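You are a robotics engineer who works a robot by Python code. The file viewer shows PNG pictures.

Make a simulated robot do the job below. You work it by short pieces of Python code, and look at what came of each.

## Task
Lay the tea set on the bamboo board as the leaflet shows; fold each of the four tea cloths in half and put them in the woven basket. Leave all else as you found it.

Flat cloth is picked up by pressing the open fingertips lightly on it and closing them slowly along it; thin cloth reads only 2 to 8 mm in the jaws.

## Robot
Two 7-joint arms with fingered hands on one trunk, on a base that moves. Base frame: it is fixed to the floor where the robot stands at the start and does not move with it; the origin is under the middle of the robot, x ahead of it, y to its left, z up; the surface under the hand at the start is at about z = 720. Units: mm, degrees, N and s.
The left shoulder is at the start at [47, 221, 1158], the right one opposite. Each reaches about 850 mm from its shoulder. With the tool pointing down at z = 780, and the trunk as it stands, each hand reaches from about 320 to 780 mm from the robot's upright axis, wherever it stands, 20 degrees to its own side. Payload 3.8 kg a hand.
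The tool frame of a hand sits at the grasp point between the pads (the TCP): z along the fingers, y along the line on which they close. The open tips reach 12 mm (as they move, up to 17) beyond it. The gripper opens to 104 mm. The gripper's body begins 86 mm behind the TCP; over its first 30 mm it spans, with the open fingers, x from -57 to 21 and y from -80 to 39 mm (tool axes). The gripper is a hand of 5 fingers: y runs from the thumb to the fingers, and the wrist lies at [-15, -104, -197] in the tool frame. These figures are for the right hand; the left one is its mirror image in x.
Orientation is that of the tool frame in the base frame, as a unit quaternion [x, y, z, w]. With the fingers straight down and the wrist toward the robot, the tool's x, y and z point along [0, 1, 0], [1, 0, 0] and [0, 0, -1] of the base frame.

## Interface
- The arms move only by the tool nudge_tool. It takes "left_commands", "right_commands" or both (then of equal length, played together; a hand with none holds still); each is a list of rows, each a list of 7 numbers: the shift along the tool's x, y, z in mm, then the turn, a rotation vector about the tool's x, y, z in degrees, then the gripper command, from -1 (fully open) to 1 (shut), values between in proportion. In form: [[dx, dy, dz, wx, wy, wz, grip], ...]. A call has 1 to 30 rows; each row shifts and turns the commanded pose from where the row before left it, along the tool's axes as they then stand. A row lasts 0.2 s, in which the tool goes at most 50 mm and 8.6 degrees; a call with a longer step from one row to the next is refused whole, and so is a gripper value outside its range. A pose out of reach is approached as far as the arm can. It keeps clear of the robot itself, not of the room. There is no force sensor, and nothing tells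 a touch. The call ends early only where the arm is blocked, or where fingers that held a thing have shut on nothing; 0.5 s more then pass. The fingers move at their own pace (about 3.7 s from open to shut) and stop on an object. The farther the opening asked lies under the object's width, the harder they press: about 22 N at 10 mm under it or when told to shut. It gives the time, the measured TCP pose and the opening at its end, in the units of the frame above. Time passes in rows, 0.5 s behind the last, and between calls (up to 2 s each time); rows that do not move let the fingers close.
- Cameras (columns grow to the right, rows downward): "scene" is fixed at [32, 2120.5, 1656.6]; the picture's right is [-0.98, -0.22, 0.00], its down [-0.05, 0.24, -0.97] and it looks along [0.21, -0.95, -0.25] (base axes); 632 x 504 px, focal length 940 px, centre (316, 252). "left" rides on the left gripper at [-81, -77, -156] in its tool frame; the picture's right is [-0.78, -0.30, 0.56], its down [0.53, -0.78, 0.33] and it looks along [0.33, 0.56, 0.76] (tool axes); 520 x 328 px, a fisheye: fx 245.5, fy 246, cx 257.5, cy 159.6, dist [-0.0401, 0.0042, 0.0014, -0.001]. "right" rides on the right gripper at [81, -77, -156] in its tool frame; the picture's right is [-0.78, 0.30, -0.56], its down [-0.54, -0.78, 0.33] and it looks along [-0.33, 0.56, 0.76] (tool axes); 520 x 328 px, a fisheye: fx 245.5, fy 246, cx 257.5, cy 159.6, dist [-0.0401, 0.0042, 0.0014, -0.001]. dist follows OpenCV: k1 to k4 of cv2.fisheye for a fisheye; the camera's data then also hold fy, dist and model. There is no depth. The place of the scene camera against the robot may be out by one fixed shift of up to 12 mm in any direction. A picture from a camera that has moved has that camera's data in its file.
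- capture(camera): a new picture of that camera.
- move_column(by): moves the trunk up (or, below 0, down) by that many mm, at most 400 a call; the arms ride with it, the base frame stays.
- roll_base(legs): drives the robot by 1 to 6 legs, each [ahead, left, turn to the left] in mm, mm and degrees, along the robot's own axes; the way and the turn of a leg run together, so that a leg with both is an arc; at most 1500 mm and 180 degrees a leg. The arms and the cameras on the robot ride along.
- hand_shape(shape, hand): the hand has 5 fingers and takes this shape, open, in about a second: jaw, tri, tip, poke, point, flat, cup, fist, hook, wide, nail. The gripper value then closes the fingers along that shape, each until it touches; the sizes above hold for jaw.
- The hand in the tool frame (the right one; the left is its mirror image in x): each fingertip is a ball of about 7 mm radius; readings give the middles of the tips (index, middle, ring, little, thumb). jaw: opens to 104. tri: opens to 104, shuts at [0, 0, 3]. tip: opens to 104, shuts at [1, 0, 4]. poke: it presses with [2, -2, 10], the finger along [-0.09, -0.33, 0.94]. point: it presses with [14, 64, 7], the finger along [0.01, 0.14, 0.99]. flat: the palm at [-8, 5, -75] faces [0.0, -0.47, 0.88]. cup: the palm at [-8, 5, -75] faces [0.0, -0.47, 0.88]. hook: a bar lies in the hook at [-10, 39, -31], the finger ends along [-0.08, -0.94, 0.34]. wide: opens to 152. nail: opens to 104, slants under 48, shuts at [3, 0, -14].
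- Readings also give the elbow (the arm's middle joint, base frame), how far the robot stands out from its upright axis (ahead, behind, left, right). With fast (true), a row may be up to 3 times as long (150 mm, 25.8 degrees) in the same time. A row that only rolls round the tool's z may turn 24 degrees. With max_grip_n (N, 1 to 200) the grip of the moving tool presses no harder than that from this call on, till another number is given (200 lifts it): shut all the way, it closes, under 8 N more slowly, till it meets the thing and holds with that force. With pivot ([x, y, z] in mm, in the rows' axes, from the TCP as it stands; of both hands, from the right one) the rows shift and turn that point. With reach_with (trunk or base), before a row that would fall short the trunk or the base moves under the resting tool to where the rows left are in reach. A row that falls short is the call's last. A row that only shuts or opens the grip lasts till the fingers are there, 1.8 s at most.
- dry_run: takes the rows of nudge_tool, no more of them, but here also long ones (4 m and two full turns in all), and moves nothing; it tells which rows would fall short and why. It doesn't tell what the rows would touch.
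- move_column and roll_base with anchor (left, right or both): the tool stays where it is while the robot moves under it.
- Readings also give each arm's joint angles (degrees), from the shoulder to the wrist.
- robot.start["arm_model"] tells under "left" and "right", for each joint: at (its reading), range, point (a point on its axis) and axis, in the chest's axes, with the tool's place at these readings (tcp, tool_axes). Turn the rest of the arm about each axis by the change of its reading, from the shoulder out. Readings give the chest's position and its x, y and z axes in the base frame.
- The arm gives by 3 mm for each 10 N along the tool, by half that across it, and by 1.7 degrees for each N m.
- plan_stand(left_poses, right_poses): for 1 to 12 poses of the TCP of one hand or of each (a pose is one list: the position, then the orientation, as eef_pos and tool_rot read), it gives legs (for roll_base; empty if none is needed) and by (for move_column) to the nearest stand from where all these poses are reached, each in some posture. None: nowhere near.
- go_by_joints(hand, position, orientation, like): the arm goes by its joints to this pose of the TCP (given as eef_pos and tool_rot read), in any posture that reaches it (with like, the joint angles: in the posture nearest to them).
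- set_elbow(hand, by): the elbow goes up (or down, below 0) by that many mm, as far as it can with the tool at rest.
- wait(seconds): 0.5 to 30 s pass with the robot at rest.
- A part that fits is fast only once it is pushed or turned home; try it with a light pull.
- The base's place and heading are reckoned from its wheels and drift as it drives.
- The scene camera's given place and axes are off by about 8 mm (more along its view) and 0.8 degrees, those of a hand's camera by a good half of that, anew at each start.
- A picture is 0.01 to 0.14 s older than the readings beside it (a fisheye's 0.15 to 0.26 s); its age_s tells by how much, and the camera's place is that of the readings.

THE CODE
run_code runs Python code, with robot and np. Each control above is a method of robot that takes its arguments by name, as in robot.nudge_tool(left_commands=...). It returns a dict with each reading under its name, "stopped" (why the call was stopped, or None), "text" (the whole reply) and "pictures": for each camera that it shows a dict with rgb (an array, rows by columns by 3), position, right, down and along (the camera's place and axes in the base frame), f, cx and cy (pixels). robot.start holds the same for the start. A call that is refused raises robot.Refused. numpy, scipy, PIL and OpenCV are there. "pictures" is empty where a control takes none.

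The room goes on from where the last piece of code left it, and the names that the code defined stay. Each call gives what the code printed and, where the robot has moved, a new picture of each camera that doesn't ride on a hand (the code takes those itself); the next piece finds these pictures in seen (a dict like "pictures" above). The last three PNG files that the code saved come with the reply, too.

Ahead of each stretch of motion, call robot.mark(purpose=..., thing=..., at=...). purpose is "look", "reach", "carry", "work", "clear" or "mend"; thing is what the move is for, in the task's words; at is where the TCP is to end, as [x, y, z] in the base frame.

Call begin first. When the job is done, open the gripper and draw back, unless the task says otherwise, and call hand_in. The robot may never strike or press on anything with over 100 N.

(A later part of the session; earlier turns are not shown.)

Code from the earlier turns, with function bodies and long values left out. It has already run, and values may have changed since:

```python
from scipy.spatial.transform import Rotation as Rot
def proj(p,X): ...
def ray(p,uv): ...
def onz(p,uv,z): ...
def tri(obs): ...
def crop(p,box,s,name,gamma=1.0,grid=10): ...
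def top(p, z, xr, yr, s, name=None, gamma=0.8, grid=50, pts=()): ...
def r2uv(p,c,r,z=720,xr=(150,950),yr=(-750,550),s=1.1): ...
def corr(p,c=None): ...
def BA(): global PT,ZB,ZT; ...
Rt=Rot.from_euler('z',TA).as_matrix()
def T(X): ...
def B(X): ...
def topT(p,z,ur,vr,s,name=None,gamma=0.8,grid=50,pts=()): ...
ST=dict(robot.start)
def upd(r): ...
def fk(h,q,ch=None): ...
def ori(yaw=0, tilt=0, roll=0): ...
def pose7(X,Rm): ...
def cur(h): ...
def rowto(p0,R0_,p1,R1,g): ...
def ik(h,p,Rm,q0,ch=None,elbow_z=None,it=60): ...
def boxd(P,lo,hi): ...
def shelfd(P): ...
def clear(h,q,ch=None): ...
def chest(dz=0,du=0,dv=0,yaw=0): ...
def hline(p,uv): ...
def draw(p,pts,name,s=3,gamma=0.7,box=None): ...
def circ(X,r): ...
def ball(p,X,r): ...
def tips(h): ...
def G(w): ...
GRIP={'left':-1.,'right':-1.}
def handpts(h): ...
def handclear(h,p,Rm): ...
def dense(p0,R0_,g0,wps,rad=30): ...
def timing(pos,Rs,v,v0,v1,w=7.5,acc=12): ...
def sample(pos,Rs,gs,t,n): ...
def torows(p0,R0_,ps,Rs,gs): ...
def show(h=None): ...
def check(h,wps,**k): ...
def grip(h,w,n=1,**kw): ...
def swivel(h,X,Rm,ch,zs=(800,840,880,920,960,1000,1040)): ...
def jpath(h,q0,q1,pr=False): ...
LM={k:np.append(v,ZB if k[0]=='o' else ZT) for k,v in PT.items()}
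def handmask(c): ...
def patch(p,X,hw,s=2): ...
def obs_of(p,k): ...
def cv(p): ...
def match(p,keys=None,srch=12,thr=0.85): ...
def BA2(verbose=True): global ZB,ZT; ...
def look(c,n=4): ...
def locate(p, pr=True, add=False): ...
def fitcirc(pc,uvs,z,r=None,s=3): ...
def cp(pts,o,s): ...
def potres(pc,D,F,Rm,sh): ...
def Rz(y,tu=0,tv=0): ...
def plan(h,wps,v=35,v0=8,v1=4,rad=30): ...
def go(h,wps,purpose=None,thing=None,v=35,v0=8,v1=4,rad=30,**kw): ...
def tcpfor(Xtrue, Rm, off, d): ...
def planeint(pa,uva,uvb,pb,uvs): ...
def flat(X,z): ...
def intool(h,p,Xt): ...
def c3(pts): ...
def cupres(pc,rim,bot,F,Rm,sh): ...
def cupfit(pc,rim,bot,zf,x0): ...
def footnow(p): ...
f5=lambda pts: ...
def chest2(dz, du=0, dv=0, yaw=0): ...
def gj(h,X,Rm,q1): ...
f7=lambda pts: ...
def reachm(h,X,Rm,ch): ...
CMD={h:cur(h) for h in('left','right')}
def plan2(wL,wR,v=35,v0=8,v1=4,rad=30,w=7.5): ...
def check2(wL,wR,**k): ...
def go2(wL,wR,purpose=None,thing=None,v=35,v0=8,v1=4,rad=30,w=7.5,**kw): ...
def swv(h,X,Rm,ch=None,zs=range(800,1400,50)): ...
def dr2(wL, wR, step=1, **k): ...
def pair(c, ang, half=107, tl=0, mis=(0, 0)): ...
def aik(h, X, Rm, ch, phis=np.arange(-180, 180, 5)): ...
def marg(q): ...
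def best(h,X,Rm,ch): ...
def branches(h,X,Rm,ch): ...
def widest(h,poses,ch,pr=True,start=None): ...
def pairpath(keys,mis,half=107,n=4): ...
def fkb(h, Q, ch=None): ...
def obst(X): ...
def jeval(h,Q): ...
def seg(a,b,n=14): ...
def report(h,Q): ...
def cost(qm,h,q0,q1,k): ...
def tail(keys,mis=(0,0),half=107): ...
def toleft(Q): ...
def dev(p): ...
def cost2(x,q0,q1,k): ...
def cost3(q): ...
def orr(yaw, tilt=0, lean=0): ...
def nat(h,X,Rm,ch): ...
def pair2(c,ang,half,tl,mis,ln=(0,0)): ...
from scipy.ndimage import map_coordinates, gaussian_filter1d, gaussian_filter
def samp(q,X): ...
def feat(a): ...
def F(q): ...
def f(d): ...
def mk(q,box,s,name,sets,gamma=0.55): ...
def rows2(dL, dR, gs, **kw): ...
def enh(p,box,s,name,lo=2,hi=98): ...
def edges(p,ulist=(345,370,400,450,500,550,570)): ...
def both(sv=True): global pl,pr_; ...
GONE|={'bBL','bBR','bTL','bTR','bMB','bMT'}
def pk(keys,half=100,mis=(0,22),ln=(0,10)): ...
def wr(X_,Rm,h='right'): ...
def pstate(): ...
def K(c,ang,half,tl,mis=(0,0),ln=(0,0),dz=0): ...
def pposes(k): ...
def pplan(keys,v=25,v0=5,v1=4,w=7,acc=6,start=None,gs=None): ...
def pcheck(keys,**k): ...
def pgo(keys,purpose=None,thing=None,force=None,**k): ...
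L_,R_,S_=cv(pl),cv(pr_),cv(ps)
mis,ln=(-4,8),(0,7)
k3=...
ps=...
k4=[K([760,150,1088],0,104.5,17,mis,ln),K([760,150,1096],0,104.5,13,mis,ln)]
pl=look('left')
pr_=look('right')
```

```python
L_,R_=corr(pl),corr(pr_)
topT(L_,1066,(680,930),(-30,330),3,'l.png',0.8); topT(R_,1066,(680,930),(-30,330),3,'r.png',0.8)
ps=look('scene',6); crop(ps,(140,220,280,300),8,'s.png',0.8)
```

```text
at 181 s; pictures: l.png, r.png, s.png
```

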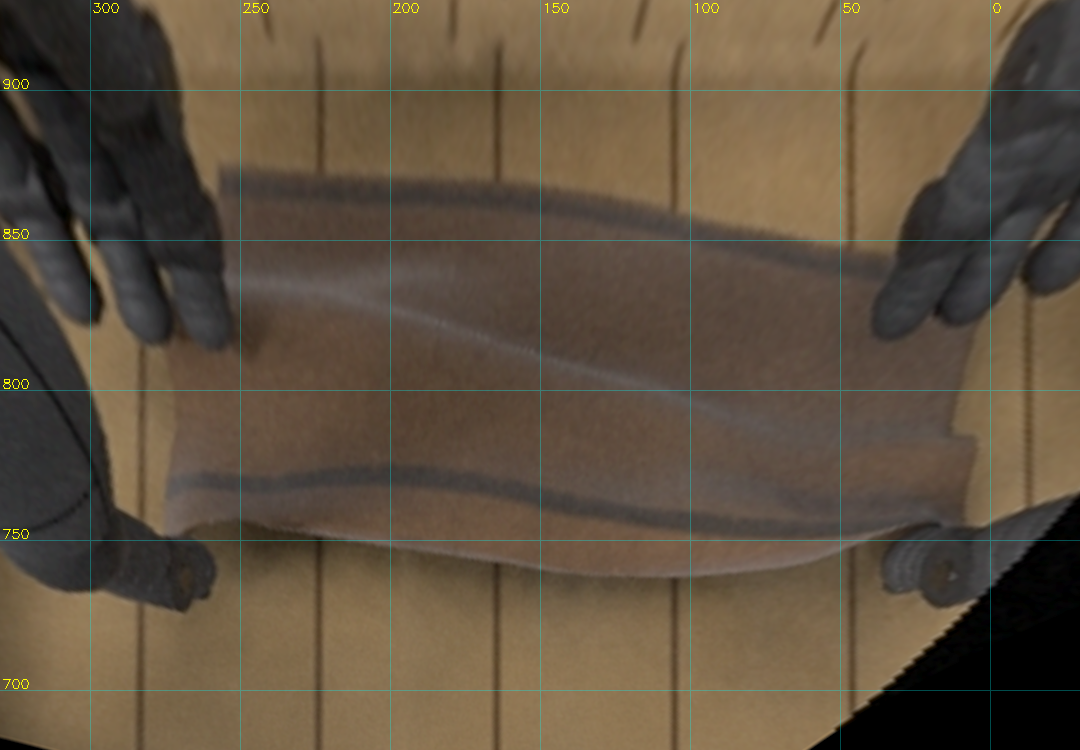

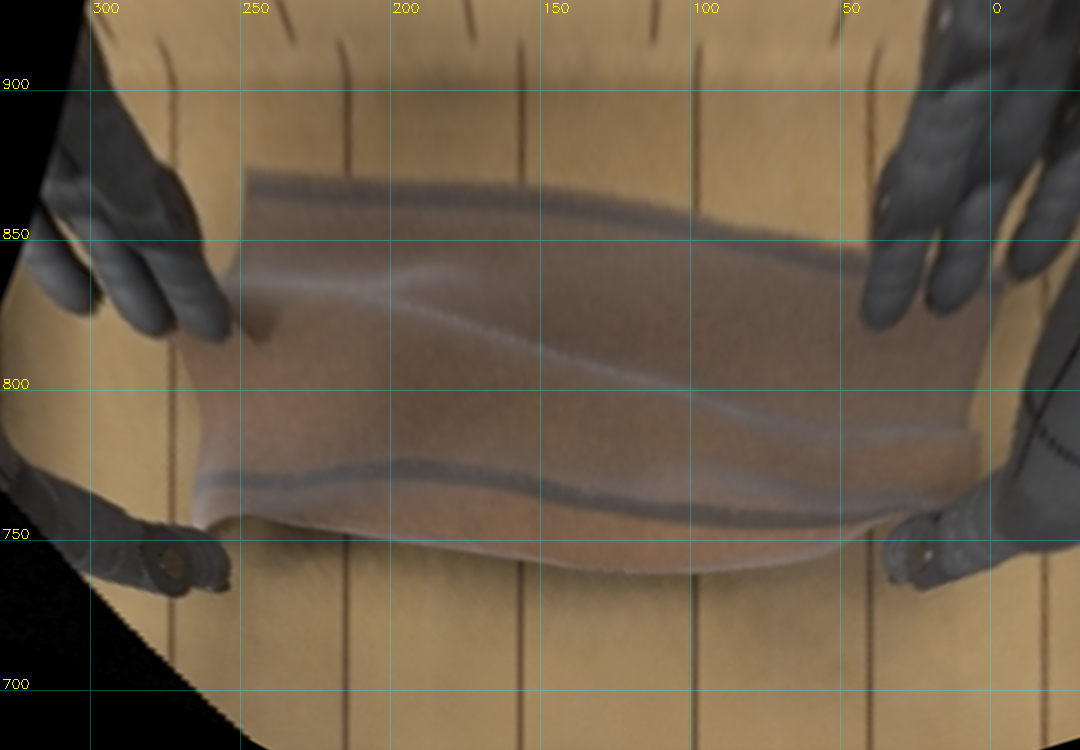

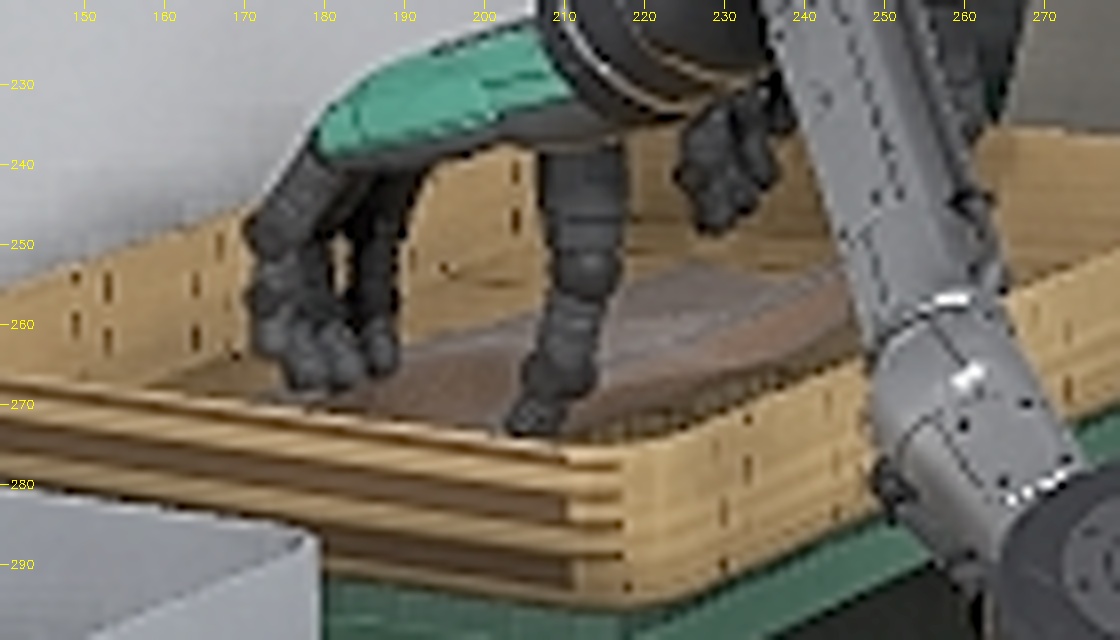

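```python
def pcheck(keys,need=None,**k):
    rows,D=pplan(keys,**k); n=len(rows[0])
    cl=np.array([[handclear(h,B(d[i][0]),d[i][1])[0] for d in D] for i,h in enumerate(('left','right'))])
    gap=min(np.linalg.norm(d[0][0]+T(d[0][1]@[-81,-77,-156])-d[1][0]-T(d[1][1]@[81,-77,-156])) for d in D)
    print(n,'rows; cam gap',round(gap),'clear',cl.min(0).astype(int).tolist())
    st=max(1,int(np.ceil(n/30))); idx=list(range(n-1,-1,-st))[::-1]
    rr=[torows(*CMD[h],[B(D[j][i][0]) for j in idx],[D[j][i][1] for j in idx],[GRIP[h]]*len(idx)) for i,h in enumerate(('left','right'))]
    l=[x for x in robot.dry_run(left_commands=rr[0],right_commands=rr[1])['text'].split('\n') if 'fingertips' not in x]; print(l)
    return l[0].startswith('every') and (need is None or cl.min()>=need)
print(T(orr(0,0,2)@[-81,-77,-156]),T(orr(0,0,2)@[81,-77,-156]))
mis,ln=(-2,2),(-1.5,1.5)
k5=[K([745,152,1150],0,104,10,(-4,6),(0,5)),K([640,175,1165],0,103,8,mis,ln),K([535,200,1150],0,103,5,mis,ln),K([515,225,1050],0,103,0,mis,ln),K([512,245,900],0,103,0,mis,ln),K([490,250,790],0.5,103,0.3,mis,ln),K([469,250,748],0.8,103,0.3,mis,ln)]
gs5=[G(60),G(76)]+[G(76)]*5
pcheck(k5,v=40,acc=10,gs=gs5)
```

```text
[-77.  -75.5 158.7] [-77.   86.4 153.1]
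22 rows; cam gap 41 clear [-9, -3, 24, 34, 43, 56, 52, 49, 48, 45, 38, 37, 40, 63, 81, 108, 139, 167, 187, 202, 212, 219]
['every row is in reach']
at 181 s; pictures: scene
```

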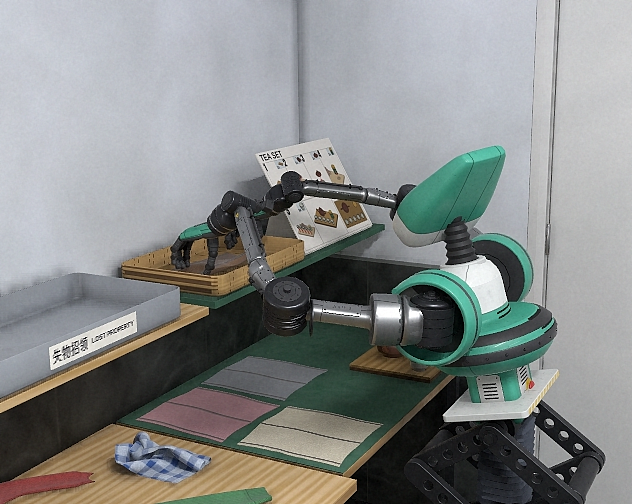

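```python
mis,ln=(-2,2),(1.5,-1.5)
k5=[K([748,152,1150],0,104,10,(-4,6),(0,4)),K([640,175,1165],0,103,8,mis,ln),K([535,200,1150],0,103,5,mis,ln),K([515,225,1050],0,103,0,mis,ln),K([512,245,900],0,103,0,mis,ln),K([490,250,790],0.5,103,0.3,mis,ln),K([469,250,750],0.8,103,0.3,mis,ln)]
if pcheck(k5,v=40,acc=10,gs=gs5):
    pgo(k5,'reach','cream tea cloth',v=40,acc=10,gs=gs5)
    pl=look('left'); pr_=look('right')
    for p in(pl,pr_): p['sd']=(4,0.5); locate(p)
    topT(cv(pl),ZT+1,(300,640),(90,410),3,'l.png',0.8,pts=[T(t+pl.get('d',np.zeros(6))[:3])[:2] for t in tips('left')])
    topT(cv(pr_),ZT+1,(300,640),(90,410),3,'r.png',0.8,pts=[T(t+pr_.get('d',np.zeros(6))[:3])[:2] for t in tips('right')])
```

```text
22 rows; cam gap 54 clear [-9, -3, 24, 34, 42, 55, 52, 48, 47, 44, 38, 37, 40, 64, 81, 108, 139, 167, 185, 200, 211, 218]
['every row is in reach']
left T [468.1 354.2 748.6] w 74.9 elb [ 169.  624. 1047.] q [ 67.  88. -82. 141.  31. -55.  72.] chestz 1076.6
right T [470.8 147.  750.7] w 77.0 elb [ 418. -160. 1108.] q [ 115.   15. -121.  123.   46.  -74.  119.] chestz 1076.6
   off cmd [array([ 0.5,  1.2, -1.4]), array([ 0.4, -0. ,  0.7])]
[[-6.4, 43.9, 4.1], [11.7, 44.4, 3.4], [27.3, 46.7, -0.2], [42.3, 47.3, -14.2], [-1.2, -45.5, 2.7]] [[5.9, 44.6, 3.5], [-11.4, 44.8, 3.8], [-28.0, 46.1, 0.3], [-42.2, 44.2, -13.4], [-0.5, -45.4, 1.6]]
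left 5 marks; d [-5.6 -0.8  2.1] [-0.42, 0.2, 0.06] rms 2.49
right 7 marks; d [-0.6  4.9  3.2] [0.11, -0.18, -0.11] rms 1.03
at 186 s; pictures: scene, l.png, r.png
```

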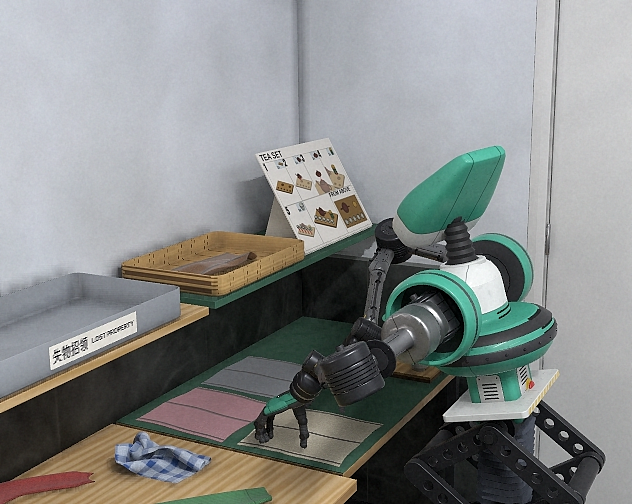

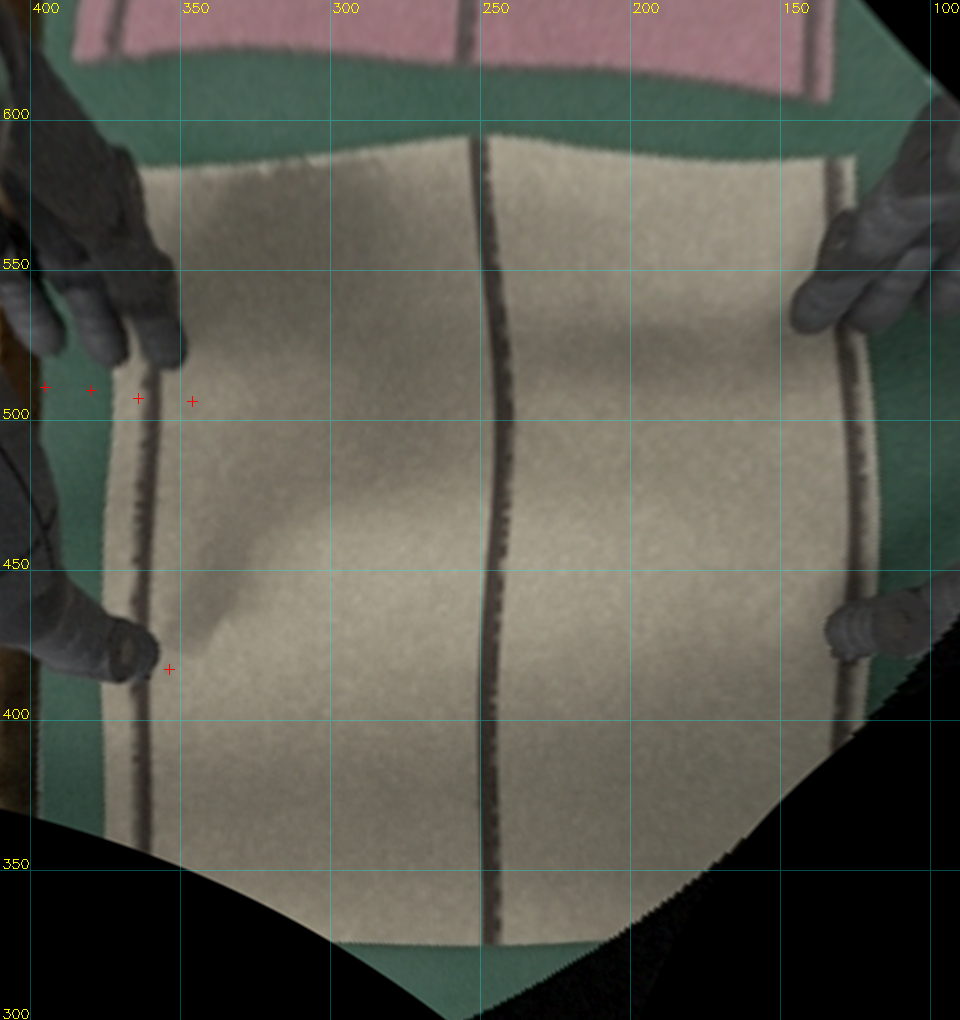

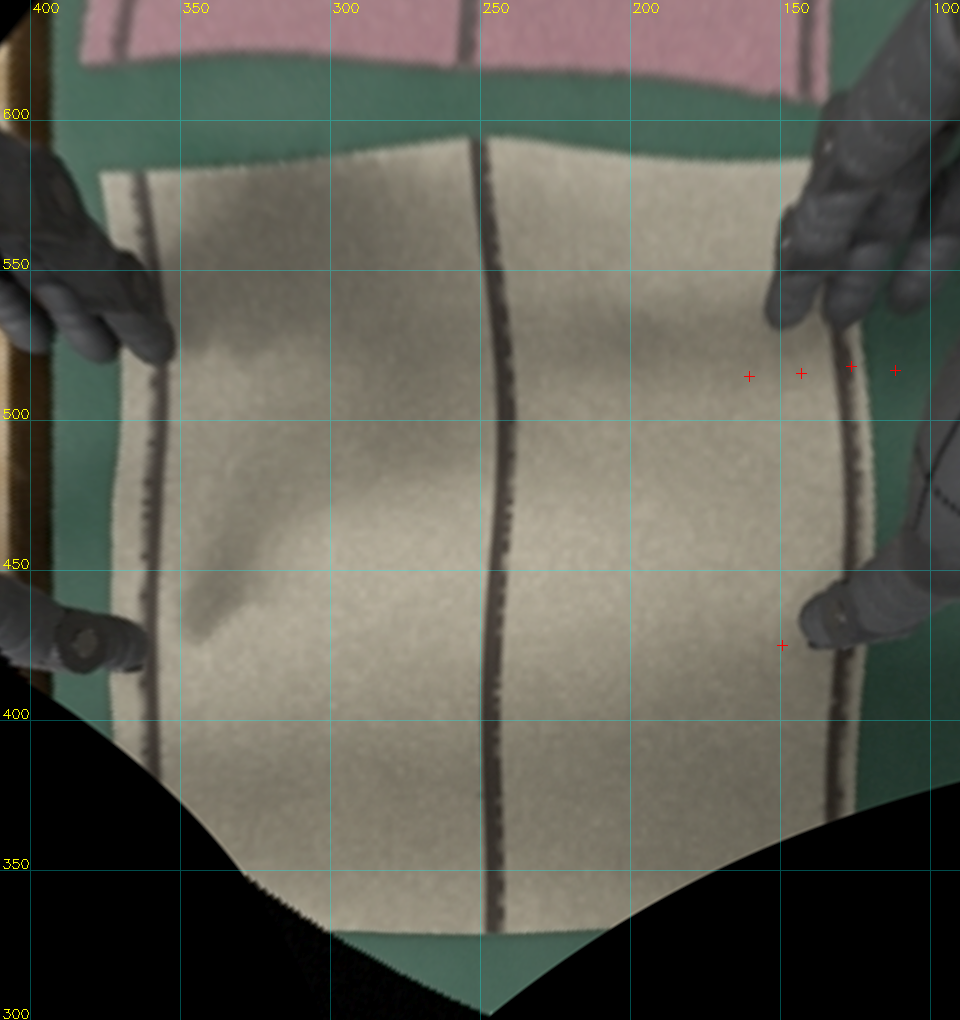

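```python
def edgeU(q,z,v,u0,u1,half=14):
    # strongest colour step along u near a guess
    us_=np.arange(u0,u1,.25); X_=np.stack([us_,np.full_like(us_,v),np.full_like(us_,z)],-1)
    a=np.mean([samp(q,X_+[0,dv,0]) for dv in(-2,0,2)],0); uv=proj(q,X_@Rt.T)
    if (uv<1).any() or (uv[:,0]>518).any() or (uv[:,1]>326).any(): return np.nan
    d=np.abs(np.gradient(gaussian_filter1d(feat(a),4))); return float(us_[8:-8][np.argmax(d[8:-8])])
for p,h in((pl,'left'),(pr_,'right')):
    q=corr(p); print(h,T(tips(h))[[0,1,4]].tolist())
    for z in(719,721,723):
        print(z,[(v,edgeU(q,z,v,315,350),edgeU(q,z,v,570,606)) for v in(340,290,265,230,205,160)])
ps=look('scene',6); crop(ps,(140,220,280,300),8,'s.png',0.8)
```

```text
left [[511.81038786422477, 346.45794294081117, 744.8205009567646], [512.8251263157728, 364.54917893353866, 744.9862903725683], [422.59239833167175, 354.2390644300247, 745.8025865637053]]
719 [(340, nan, 590.5), (290, nan, 595.5), (265, 331.0, 598.75), (230, 331.75, 597.5), (205, 333.25, 593.75), (160, nan, 590.25)]
721 [(340, nan, 588.25), (290, nan, 593.25), (265, 331.75, 596.5), (230, 332.25, 595.25), (205, 334.0, 591.5), (160, nan, 588.25)]
723 [(340, nan, 586.25), (290, nan, 591.0), (265, 332.25, 594.25), (230, 333.0, 593.0), (205, 317.5, 589.25), (160, nan, 586.0)]
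right [[515.1071042958172, 155.18506612272444, 747.734144961155], [516.1737878650528, 137.92874873643527, 747.0258396408466], [425.5275929202729, 144.26854567850856, 748.688463099797]]
719 [(340, nan, 581.25), (290, 330.25, 586.0), (265, 329.5, 589.75), (230, 329.75, 591.25), (205, nan, 587.75), (160, nan, 584.5)]
721 [(340, nan, 579.25), (290, 330.75, 583.75), (265, 330.25, 587.5), (230, 330.25, 589.0), (205, nan, 585.5), (160, nan, 603.0)]
723 [(340, nan, 577.25), (290, 331.25, 581.5), (265, 330.75, 585.5), (230, 331.0, 586.75), (205, nan, 583.5), (160, nan, 600.5)]
at 186 s; pictures: s.png
```

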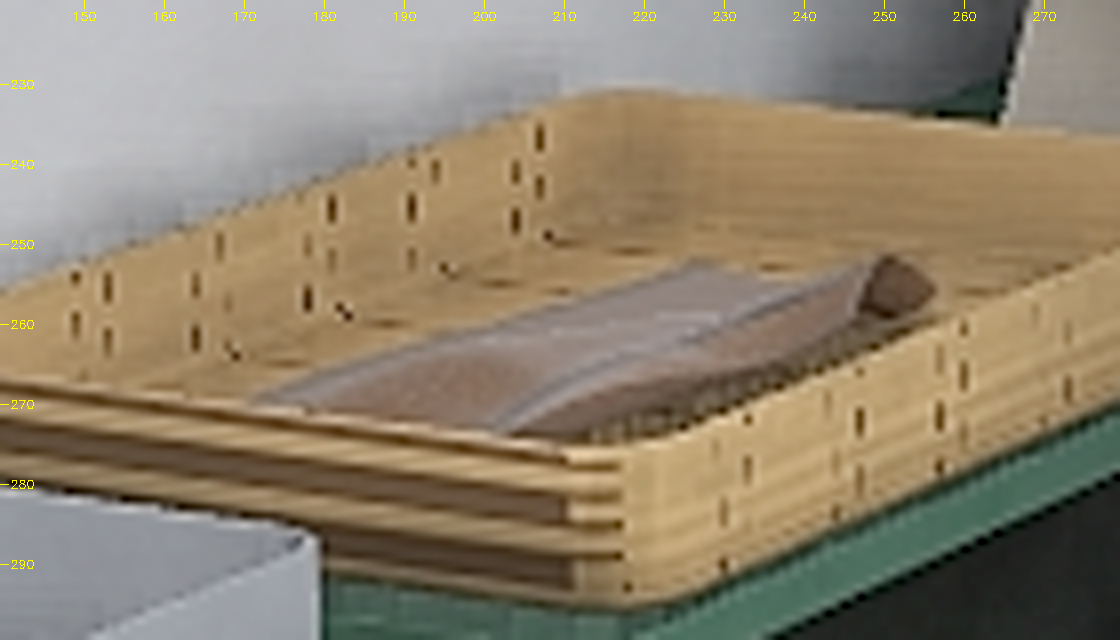

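```python
go2([([466,351,740],orr(-1.2,0.8,1.5)),([466,351,733],None)],[([464,143,737],orr(2.8,0.8,-1.5)),([464,143,728.2],None)],'reach','cream tea cloth',v=8,v0=5,v1=2,rad=3)
for h in CMD: print(h,T(tips(h))[[0,1,4]].round(1).tolist())
```

```text
left T [466.7 352.3 733.5] w 74.9 elb [ 175.  623. 1040.] q [ 65.  86. -83. 140.  26. -55.  74.] chestz 1077.0
right T [464.7 142.9 731.5] w 76.7 elb [ 419. -160. 1095.] q [ 112.   15. -123.  123.   41.  -74.  122.] chestz 1077.0
   off cmd [array([0.7, 1.3, 0.5]), array([ 0.7, -0.1,  3.3])]
left [[510.4, 344.7, 730.3], [511.4, 362.8, 730.5], [421.2, 352.2, 730.1]]
right [[509.0, 151.3, 728.9], [510.1, 134.0, 728.1], [419.4, 140.1, 729.1]]
at 187 s; pictures: scene
```

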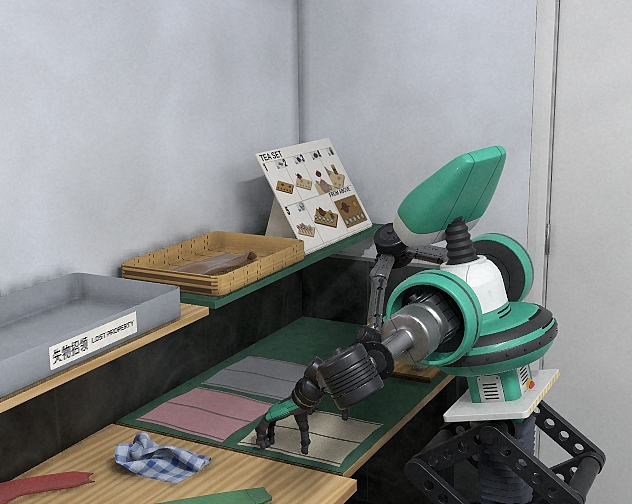

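```python
def look2(ur,vr,u_near,u_far,vlist,s=3,enh_=True):
    global pl,pr_
    pl=look('left'); pr_=look('right')
    for p,h,nm in((pl,'left','l.png'),(pr_,'right','r.png')):
        q=corr(p); z=ZP[h]; tp=T(tips(h))
        print(h,'tips',tp[[0,1,4]].round(1).tolist(),[(v,edgeU(q,z,v,*u_near),edgeU(q,z,v,*u_far)) for v in vlist])
        a=topT(q,z,ur,vr,s,nm,1.0,pts=[t[:2] for t in tp[[0,1,4]]])
ZP={'left':722.2,'right':720.6}
look2((300,640),(90,410),(315,385),(535,606),(340,290,230,205,165))
GONE|={'cBL','cBR','cTL','cTR','cMB','cMT'}
robot.mark(purpose='reach',thing='cream tea cloth',at=[float(x) for x in CMD['right'][0]])
r=rows2([[0,0,-0.2]],[[0,0,0.3]],list(np.linspace(G(76),G(42),9)[1:]),max_grip_n=10)
look2((300,640),(90,410),(315,385),(535,606),(340,290,230,205,165))
enh(pl,(150,20,520,328),3,'l2.png')
```

```text
left tips [[510.4, 344.7, 730.3], [511.4, 362.8, 730.5], [421.2, 352.2, 730.1]] [(340, nan, 587.25), (290, nan, 591.75), (230, 327.5, 593.75), (205, nan, 589.5), (165, nan, 586.25)]
right tips [[509.0, 151.3, 728.9], [510.1, 134.0, 728.1], [419.4, 140.1, 729.1]] [(340, nan, 582.75), (290, nan, 587.0), (230, 331.75, 592.25), (205, nan, 587.75), (165, nan, 584.5)]
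None
left T [466.5 351.7 733.7] w 40.0 elb [ 175.  623. 1040.] q [ 65.  86. -83. 140.  26. -55.  74.] chestz 1076.9
right T [466.  143.3 731.8] w 41.4 elb [ 419. -160. 1095.] q [ 112.   15. -123.  123.   41.  -74.  122.] chestz 1076.9
   off cmd [array([0.5, 0.7, 0.9]), array([2. , 0.3, 3.3])]
[[-5.7, 25.9, 4.1], [11.0, 30.1, 4.1], [28.0, 23.3, 0.4], [43.1, 25.2, -12.1], [0.6, -25.5, 3.3]] [[5.2, 28.0, 4.1], [-10.6, 28.5, 4.0], [-28.8, 28.9, 1.5], [-42.5, 30.1, -11.0], [-0.6, -26.8, 2.8]]
left tips [[492.3, 345.2, 730.0], [496.9, 361.7, 729.6], [441.1, 353.0, 730.1]] [(340, nan, 573.0), (290, nan, 581.5), (230, 354.0, 585.0), (205, nan, 582.5), (165, nan, 582.0)]
right tips [[493.8, 150.0, 728.4], [495.1, 134.3, 728.0], [439.3, 141.5, 728.5]] [(340, nan, 569.25), (290, nan, 576.75), (230, 352.0, 583.25), (205, nan, 581.25), (165, nan, 580.0)]
at 191 s; pictures: scene, l.png, r.png, l2.png
```

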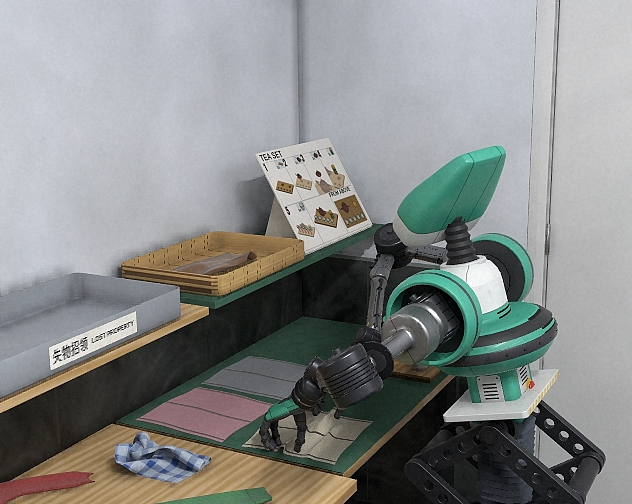

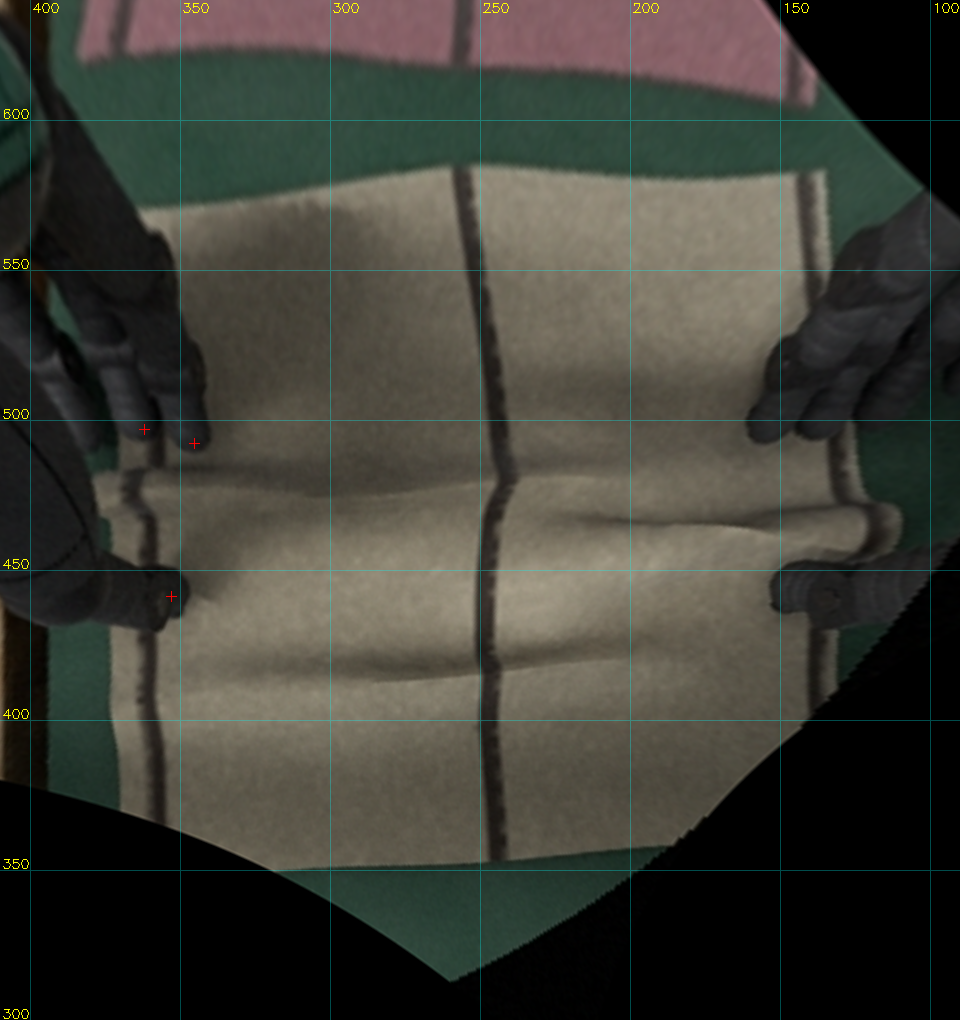

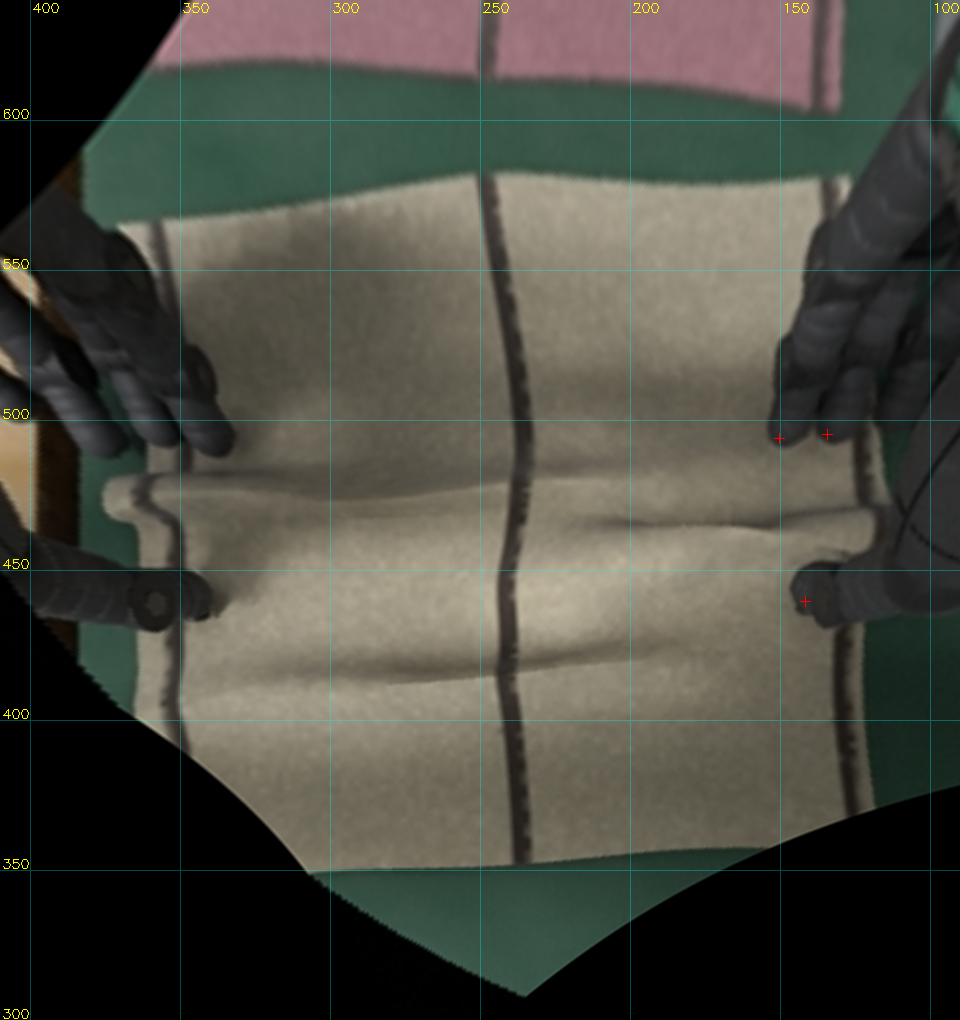

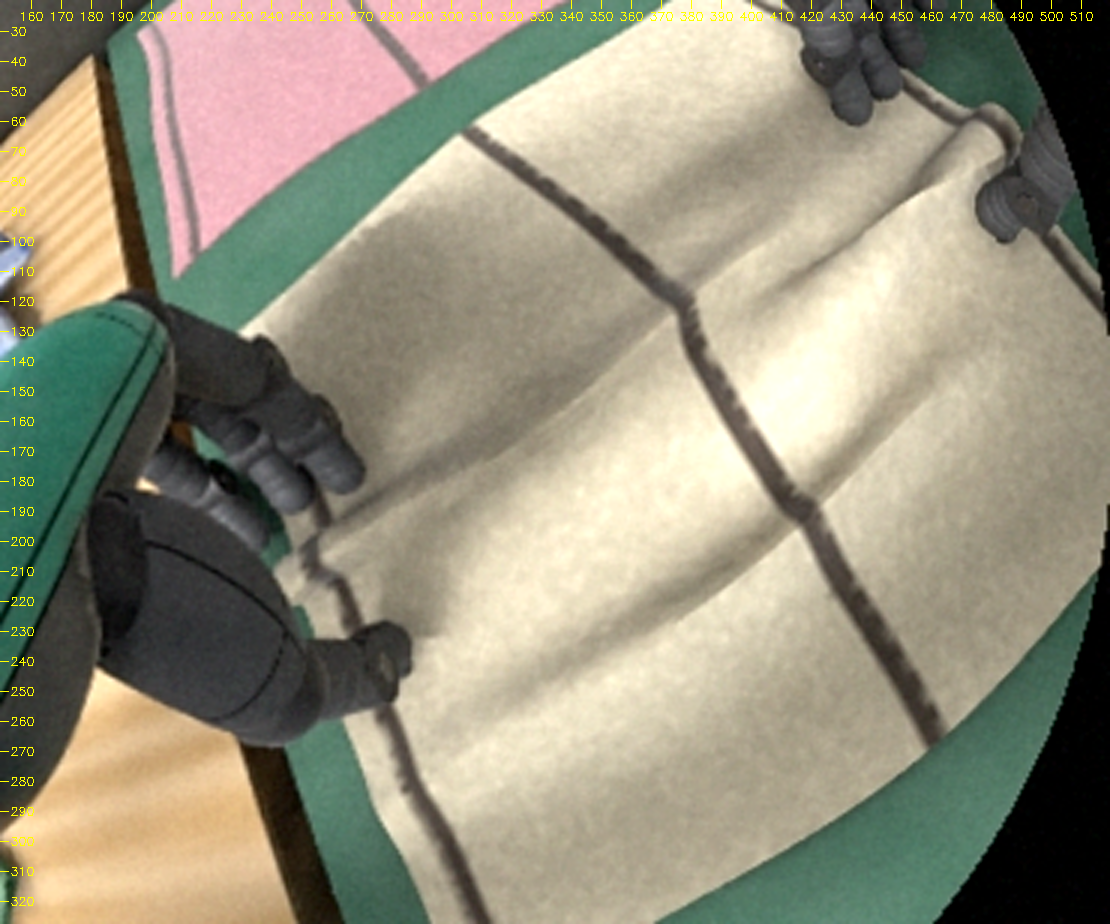

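```python
def rowsT(spec,gs,**kw):
    # spec[h]=(list of cumulative table shifts, list of cumulative extra tilts)
    out={}
    for h,(ds,ts) in spec.items():
        p,Rm=CMD[h]; n=len(gs); ds=list(ds)+[ds[-1]]*(n-len(ds)); ts=list(ts)+[ts[-1]]*(n-len(ts))
        ps_=[p+B(d) for d in ds]; Rs_=[Rm@Rot.from_euler('x',-t,degrees=True).as_matrix() for t in ts]
        out[h+'_commands']=torows(p,Rm,ps_,Rs_,gs); CMD[h]=(ps_[-1],Rs_[-1]); GRIP[h]=gs[-1]
    r=upd(robot.nudge_tool(**out,**kw)); print(r['stopped']); show(); print('   off cmd',[T(cur(h)[0]-CMD[h][0]) for h in('left','right')])
    print(ST['left_fingertips'],ST['right_fingertips']); return r
print(np.abs(ori(0,0)@Rot.from_euler('x',-5,degrees=True).as_matrix()-ori(0,5)).max())
assert np.abs(ori(0,0)@Rot.from_euler('x',-5,degrees=True).as_matrix()-ori(0,5)).max()<1e-6
gs=[G(38),G(33),G(28),G(23),G(18),G(13),1,1,1,1]
r=rowsT({'left':([[0,0,1],[-1,0,1],[-2,0,.9],[-3,0,.8],[-4,0,.6],[-4,0,.5]],[2.2]),'right':([[0,0,.8],[0,0,.8],[-.5,0,.8],[-1,0,.7],[-1,0,.6]],[1.2])},gs,max_grip_n=10)
look2((300,640),(90,410),(335,400),(525,595),(340,290,230,205,165))
enh(pl,(150,20,520,328),3,'l2.png')
```

```text
0.0
None
left T [462.9 352.4 732.4] w 11.5 elb [ 169.  624. 1043.] q [ 64.  87. -84. 141.  21. -54.  78.] chestz 1076.7
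right T [463.4 142.6 730.8] w 12.6 elb [ 420. -157. 1093.] q [ 112.   14. -123.  124.   40.  -76.  123.] chestz 1076.7
   off cmd [array([ 0.9,  1.4, -0.9]), array([ 0.4, -0.4,  1.7])]
[[-6.1, 10.6, 3.0], [10.6, 12.5, 2.8], [27.8, 10.0, 0.4], [41.6, 12.5, -12.1], [-0.6, -2.7, 0.9]] [[6.1, 10.5, 2.6], [-10.7, 13.1, 3.4], [-28.1, 8.4, 1.2], [-42.0, 10.4, -12.4], [1.0, -4.7, -0.1]]
left tips [[473.5, 346.0, 730.1], [475.7, 362.7, 729.9], [460.2, 351.8, 731.4]] [(340, nan, 568.0), (290, 352.5, 577.25), (230, 360.0, 580.5), (205, 365.0, 578.25), (165, nan, 578.0)]
right tips [[473.7, 149.3, 728.8], [477.2, 132.7, 727.6], [458.7, 143.4, 730.7]] [(340, nan, 563.0), (290, 350.25, 572.0), (230, 357.5, 578.5), (205, 362.0, 576.5), (165, nan, 575.75)]
at 194 s; pictures: scene, l.png, r.png, l2.png
```

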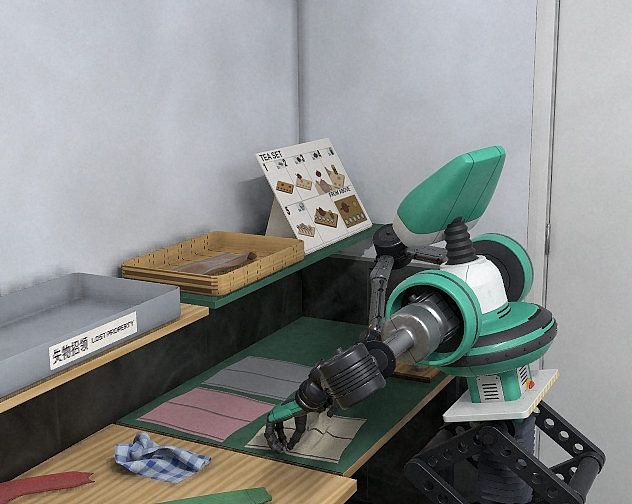

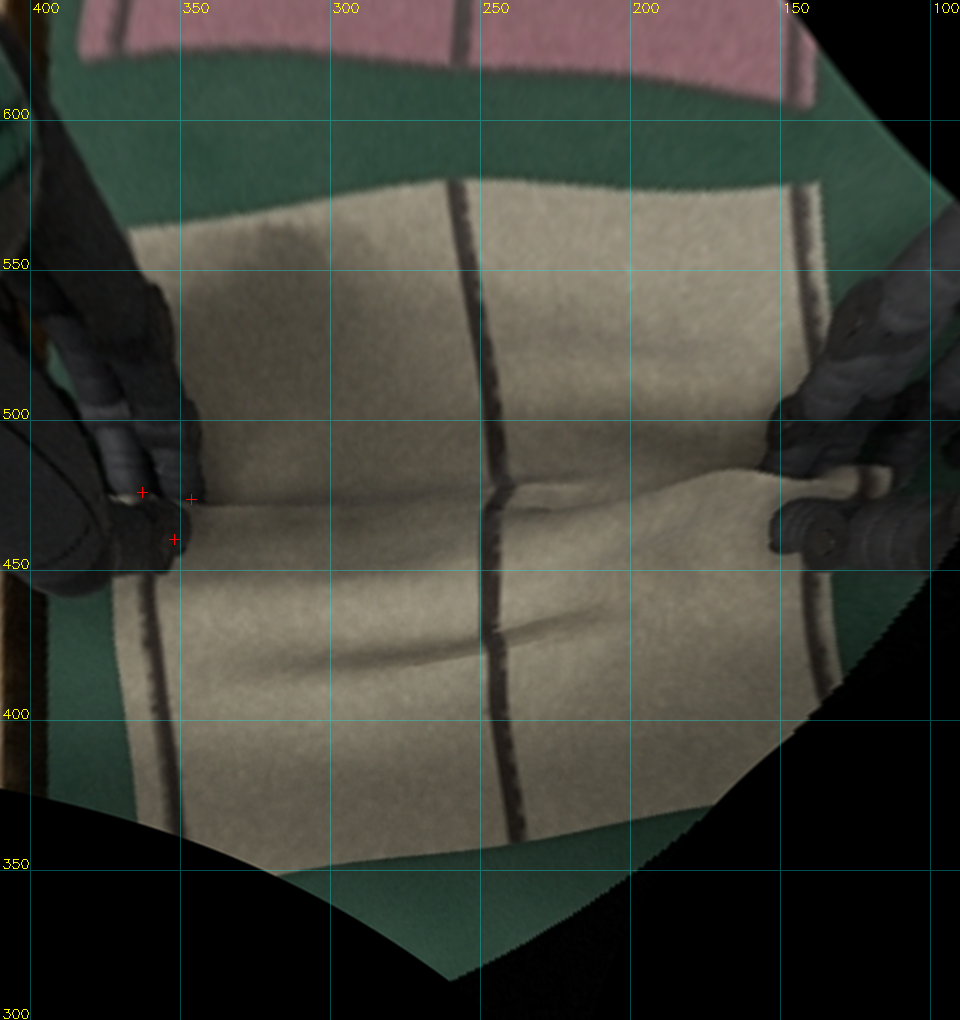

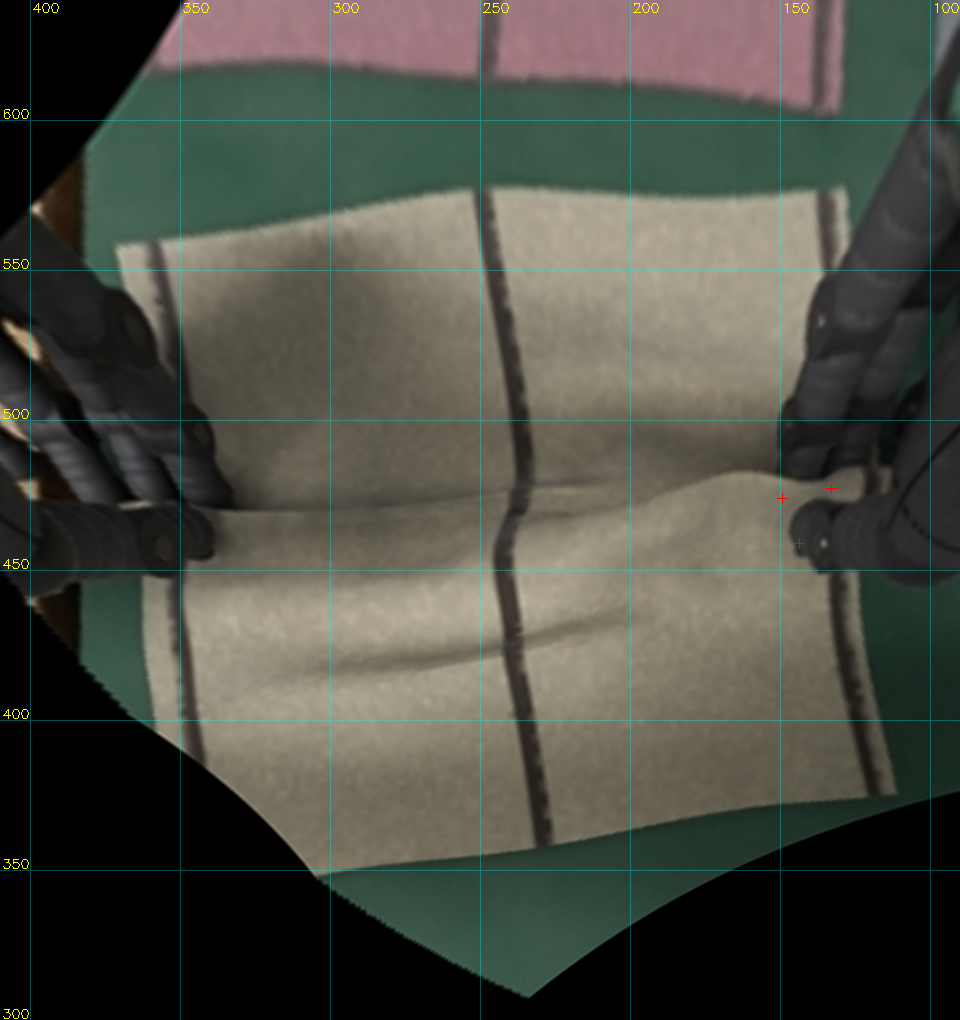

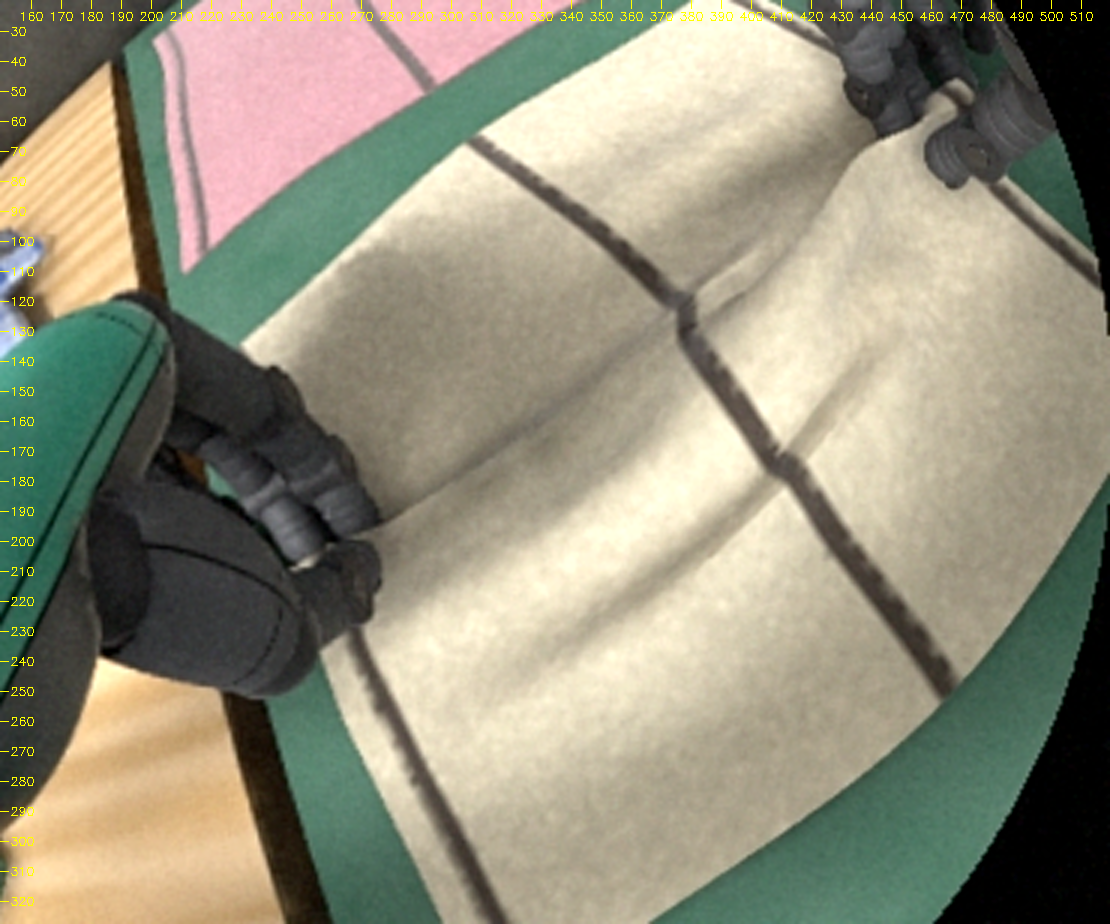

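```python
ps=look('scene',12); enh(ps,(245,405,345,475),11,'s.png',1,99)
pr8=look('right',8); pl8=look('left',8)
crop(pr8,(40,10,170,120),8,'r.png',0.6); crop(pl8,(220,160,330,260),9,'l.png',0.6)
print(ST['left_fingertips'])
```

```text
[[-6.1, 10.6, 3.0], [10.6, 12.5, 2.8], [27.8, 10.0, 0.4], [41.6, 12.5, -12.1], [-0.6, -2.7, 0.9]]
at 194 s; pictures: s.png, r.png, l.png
```

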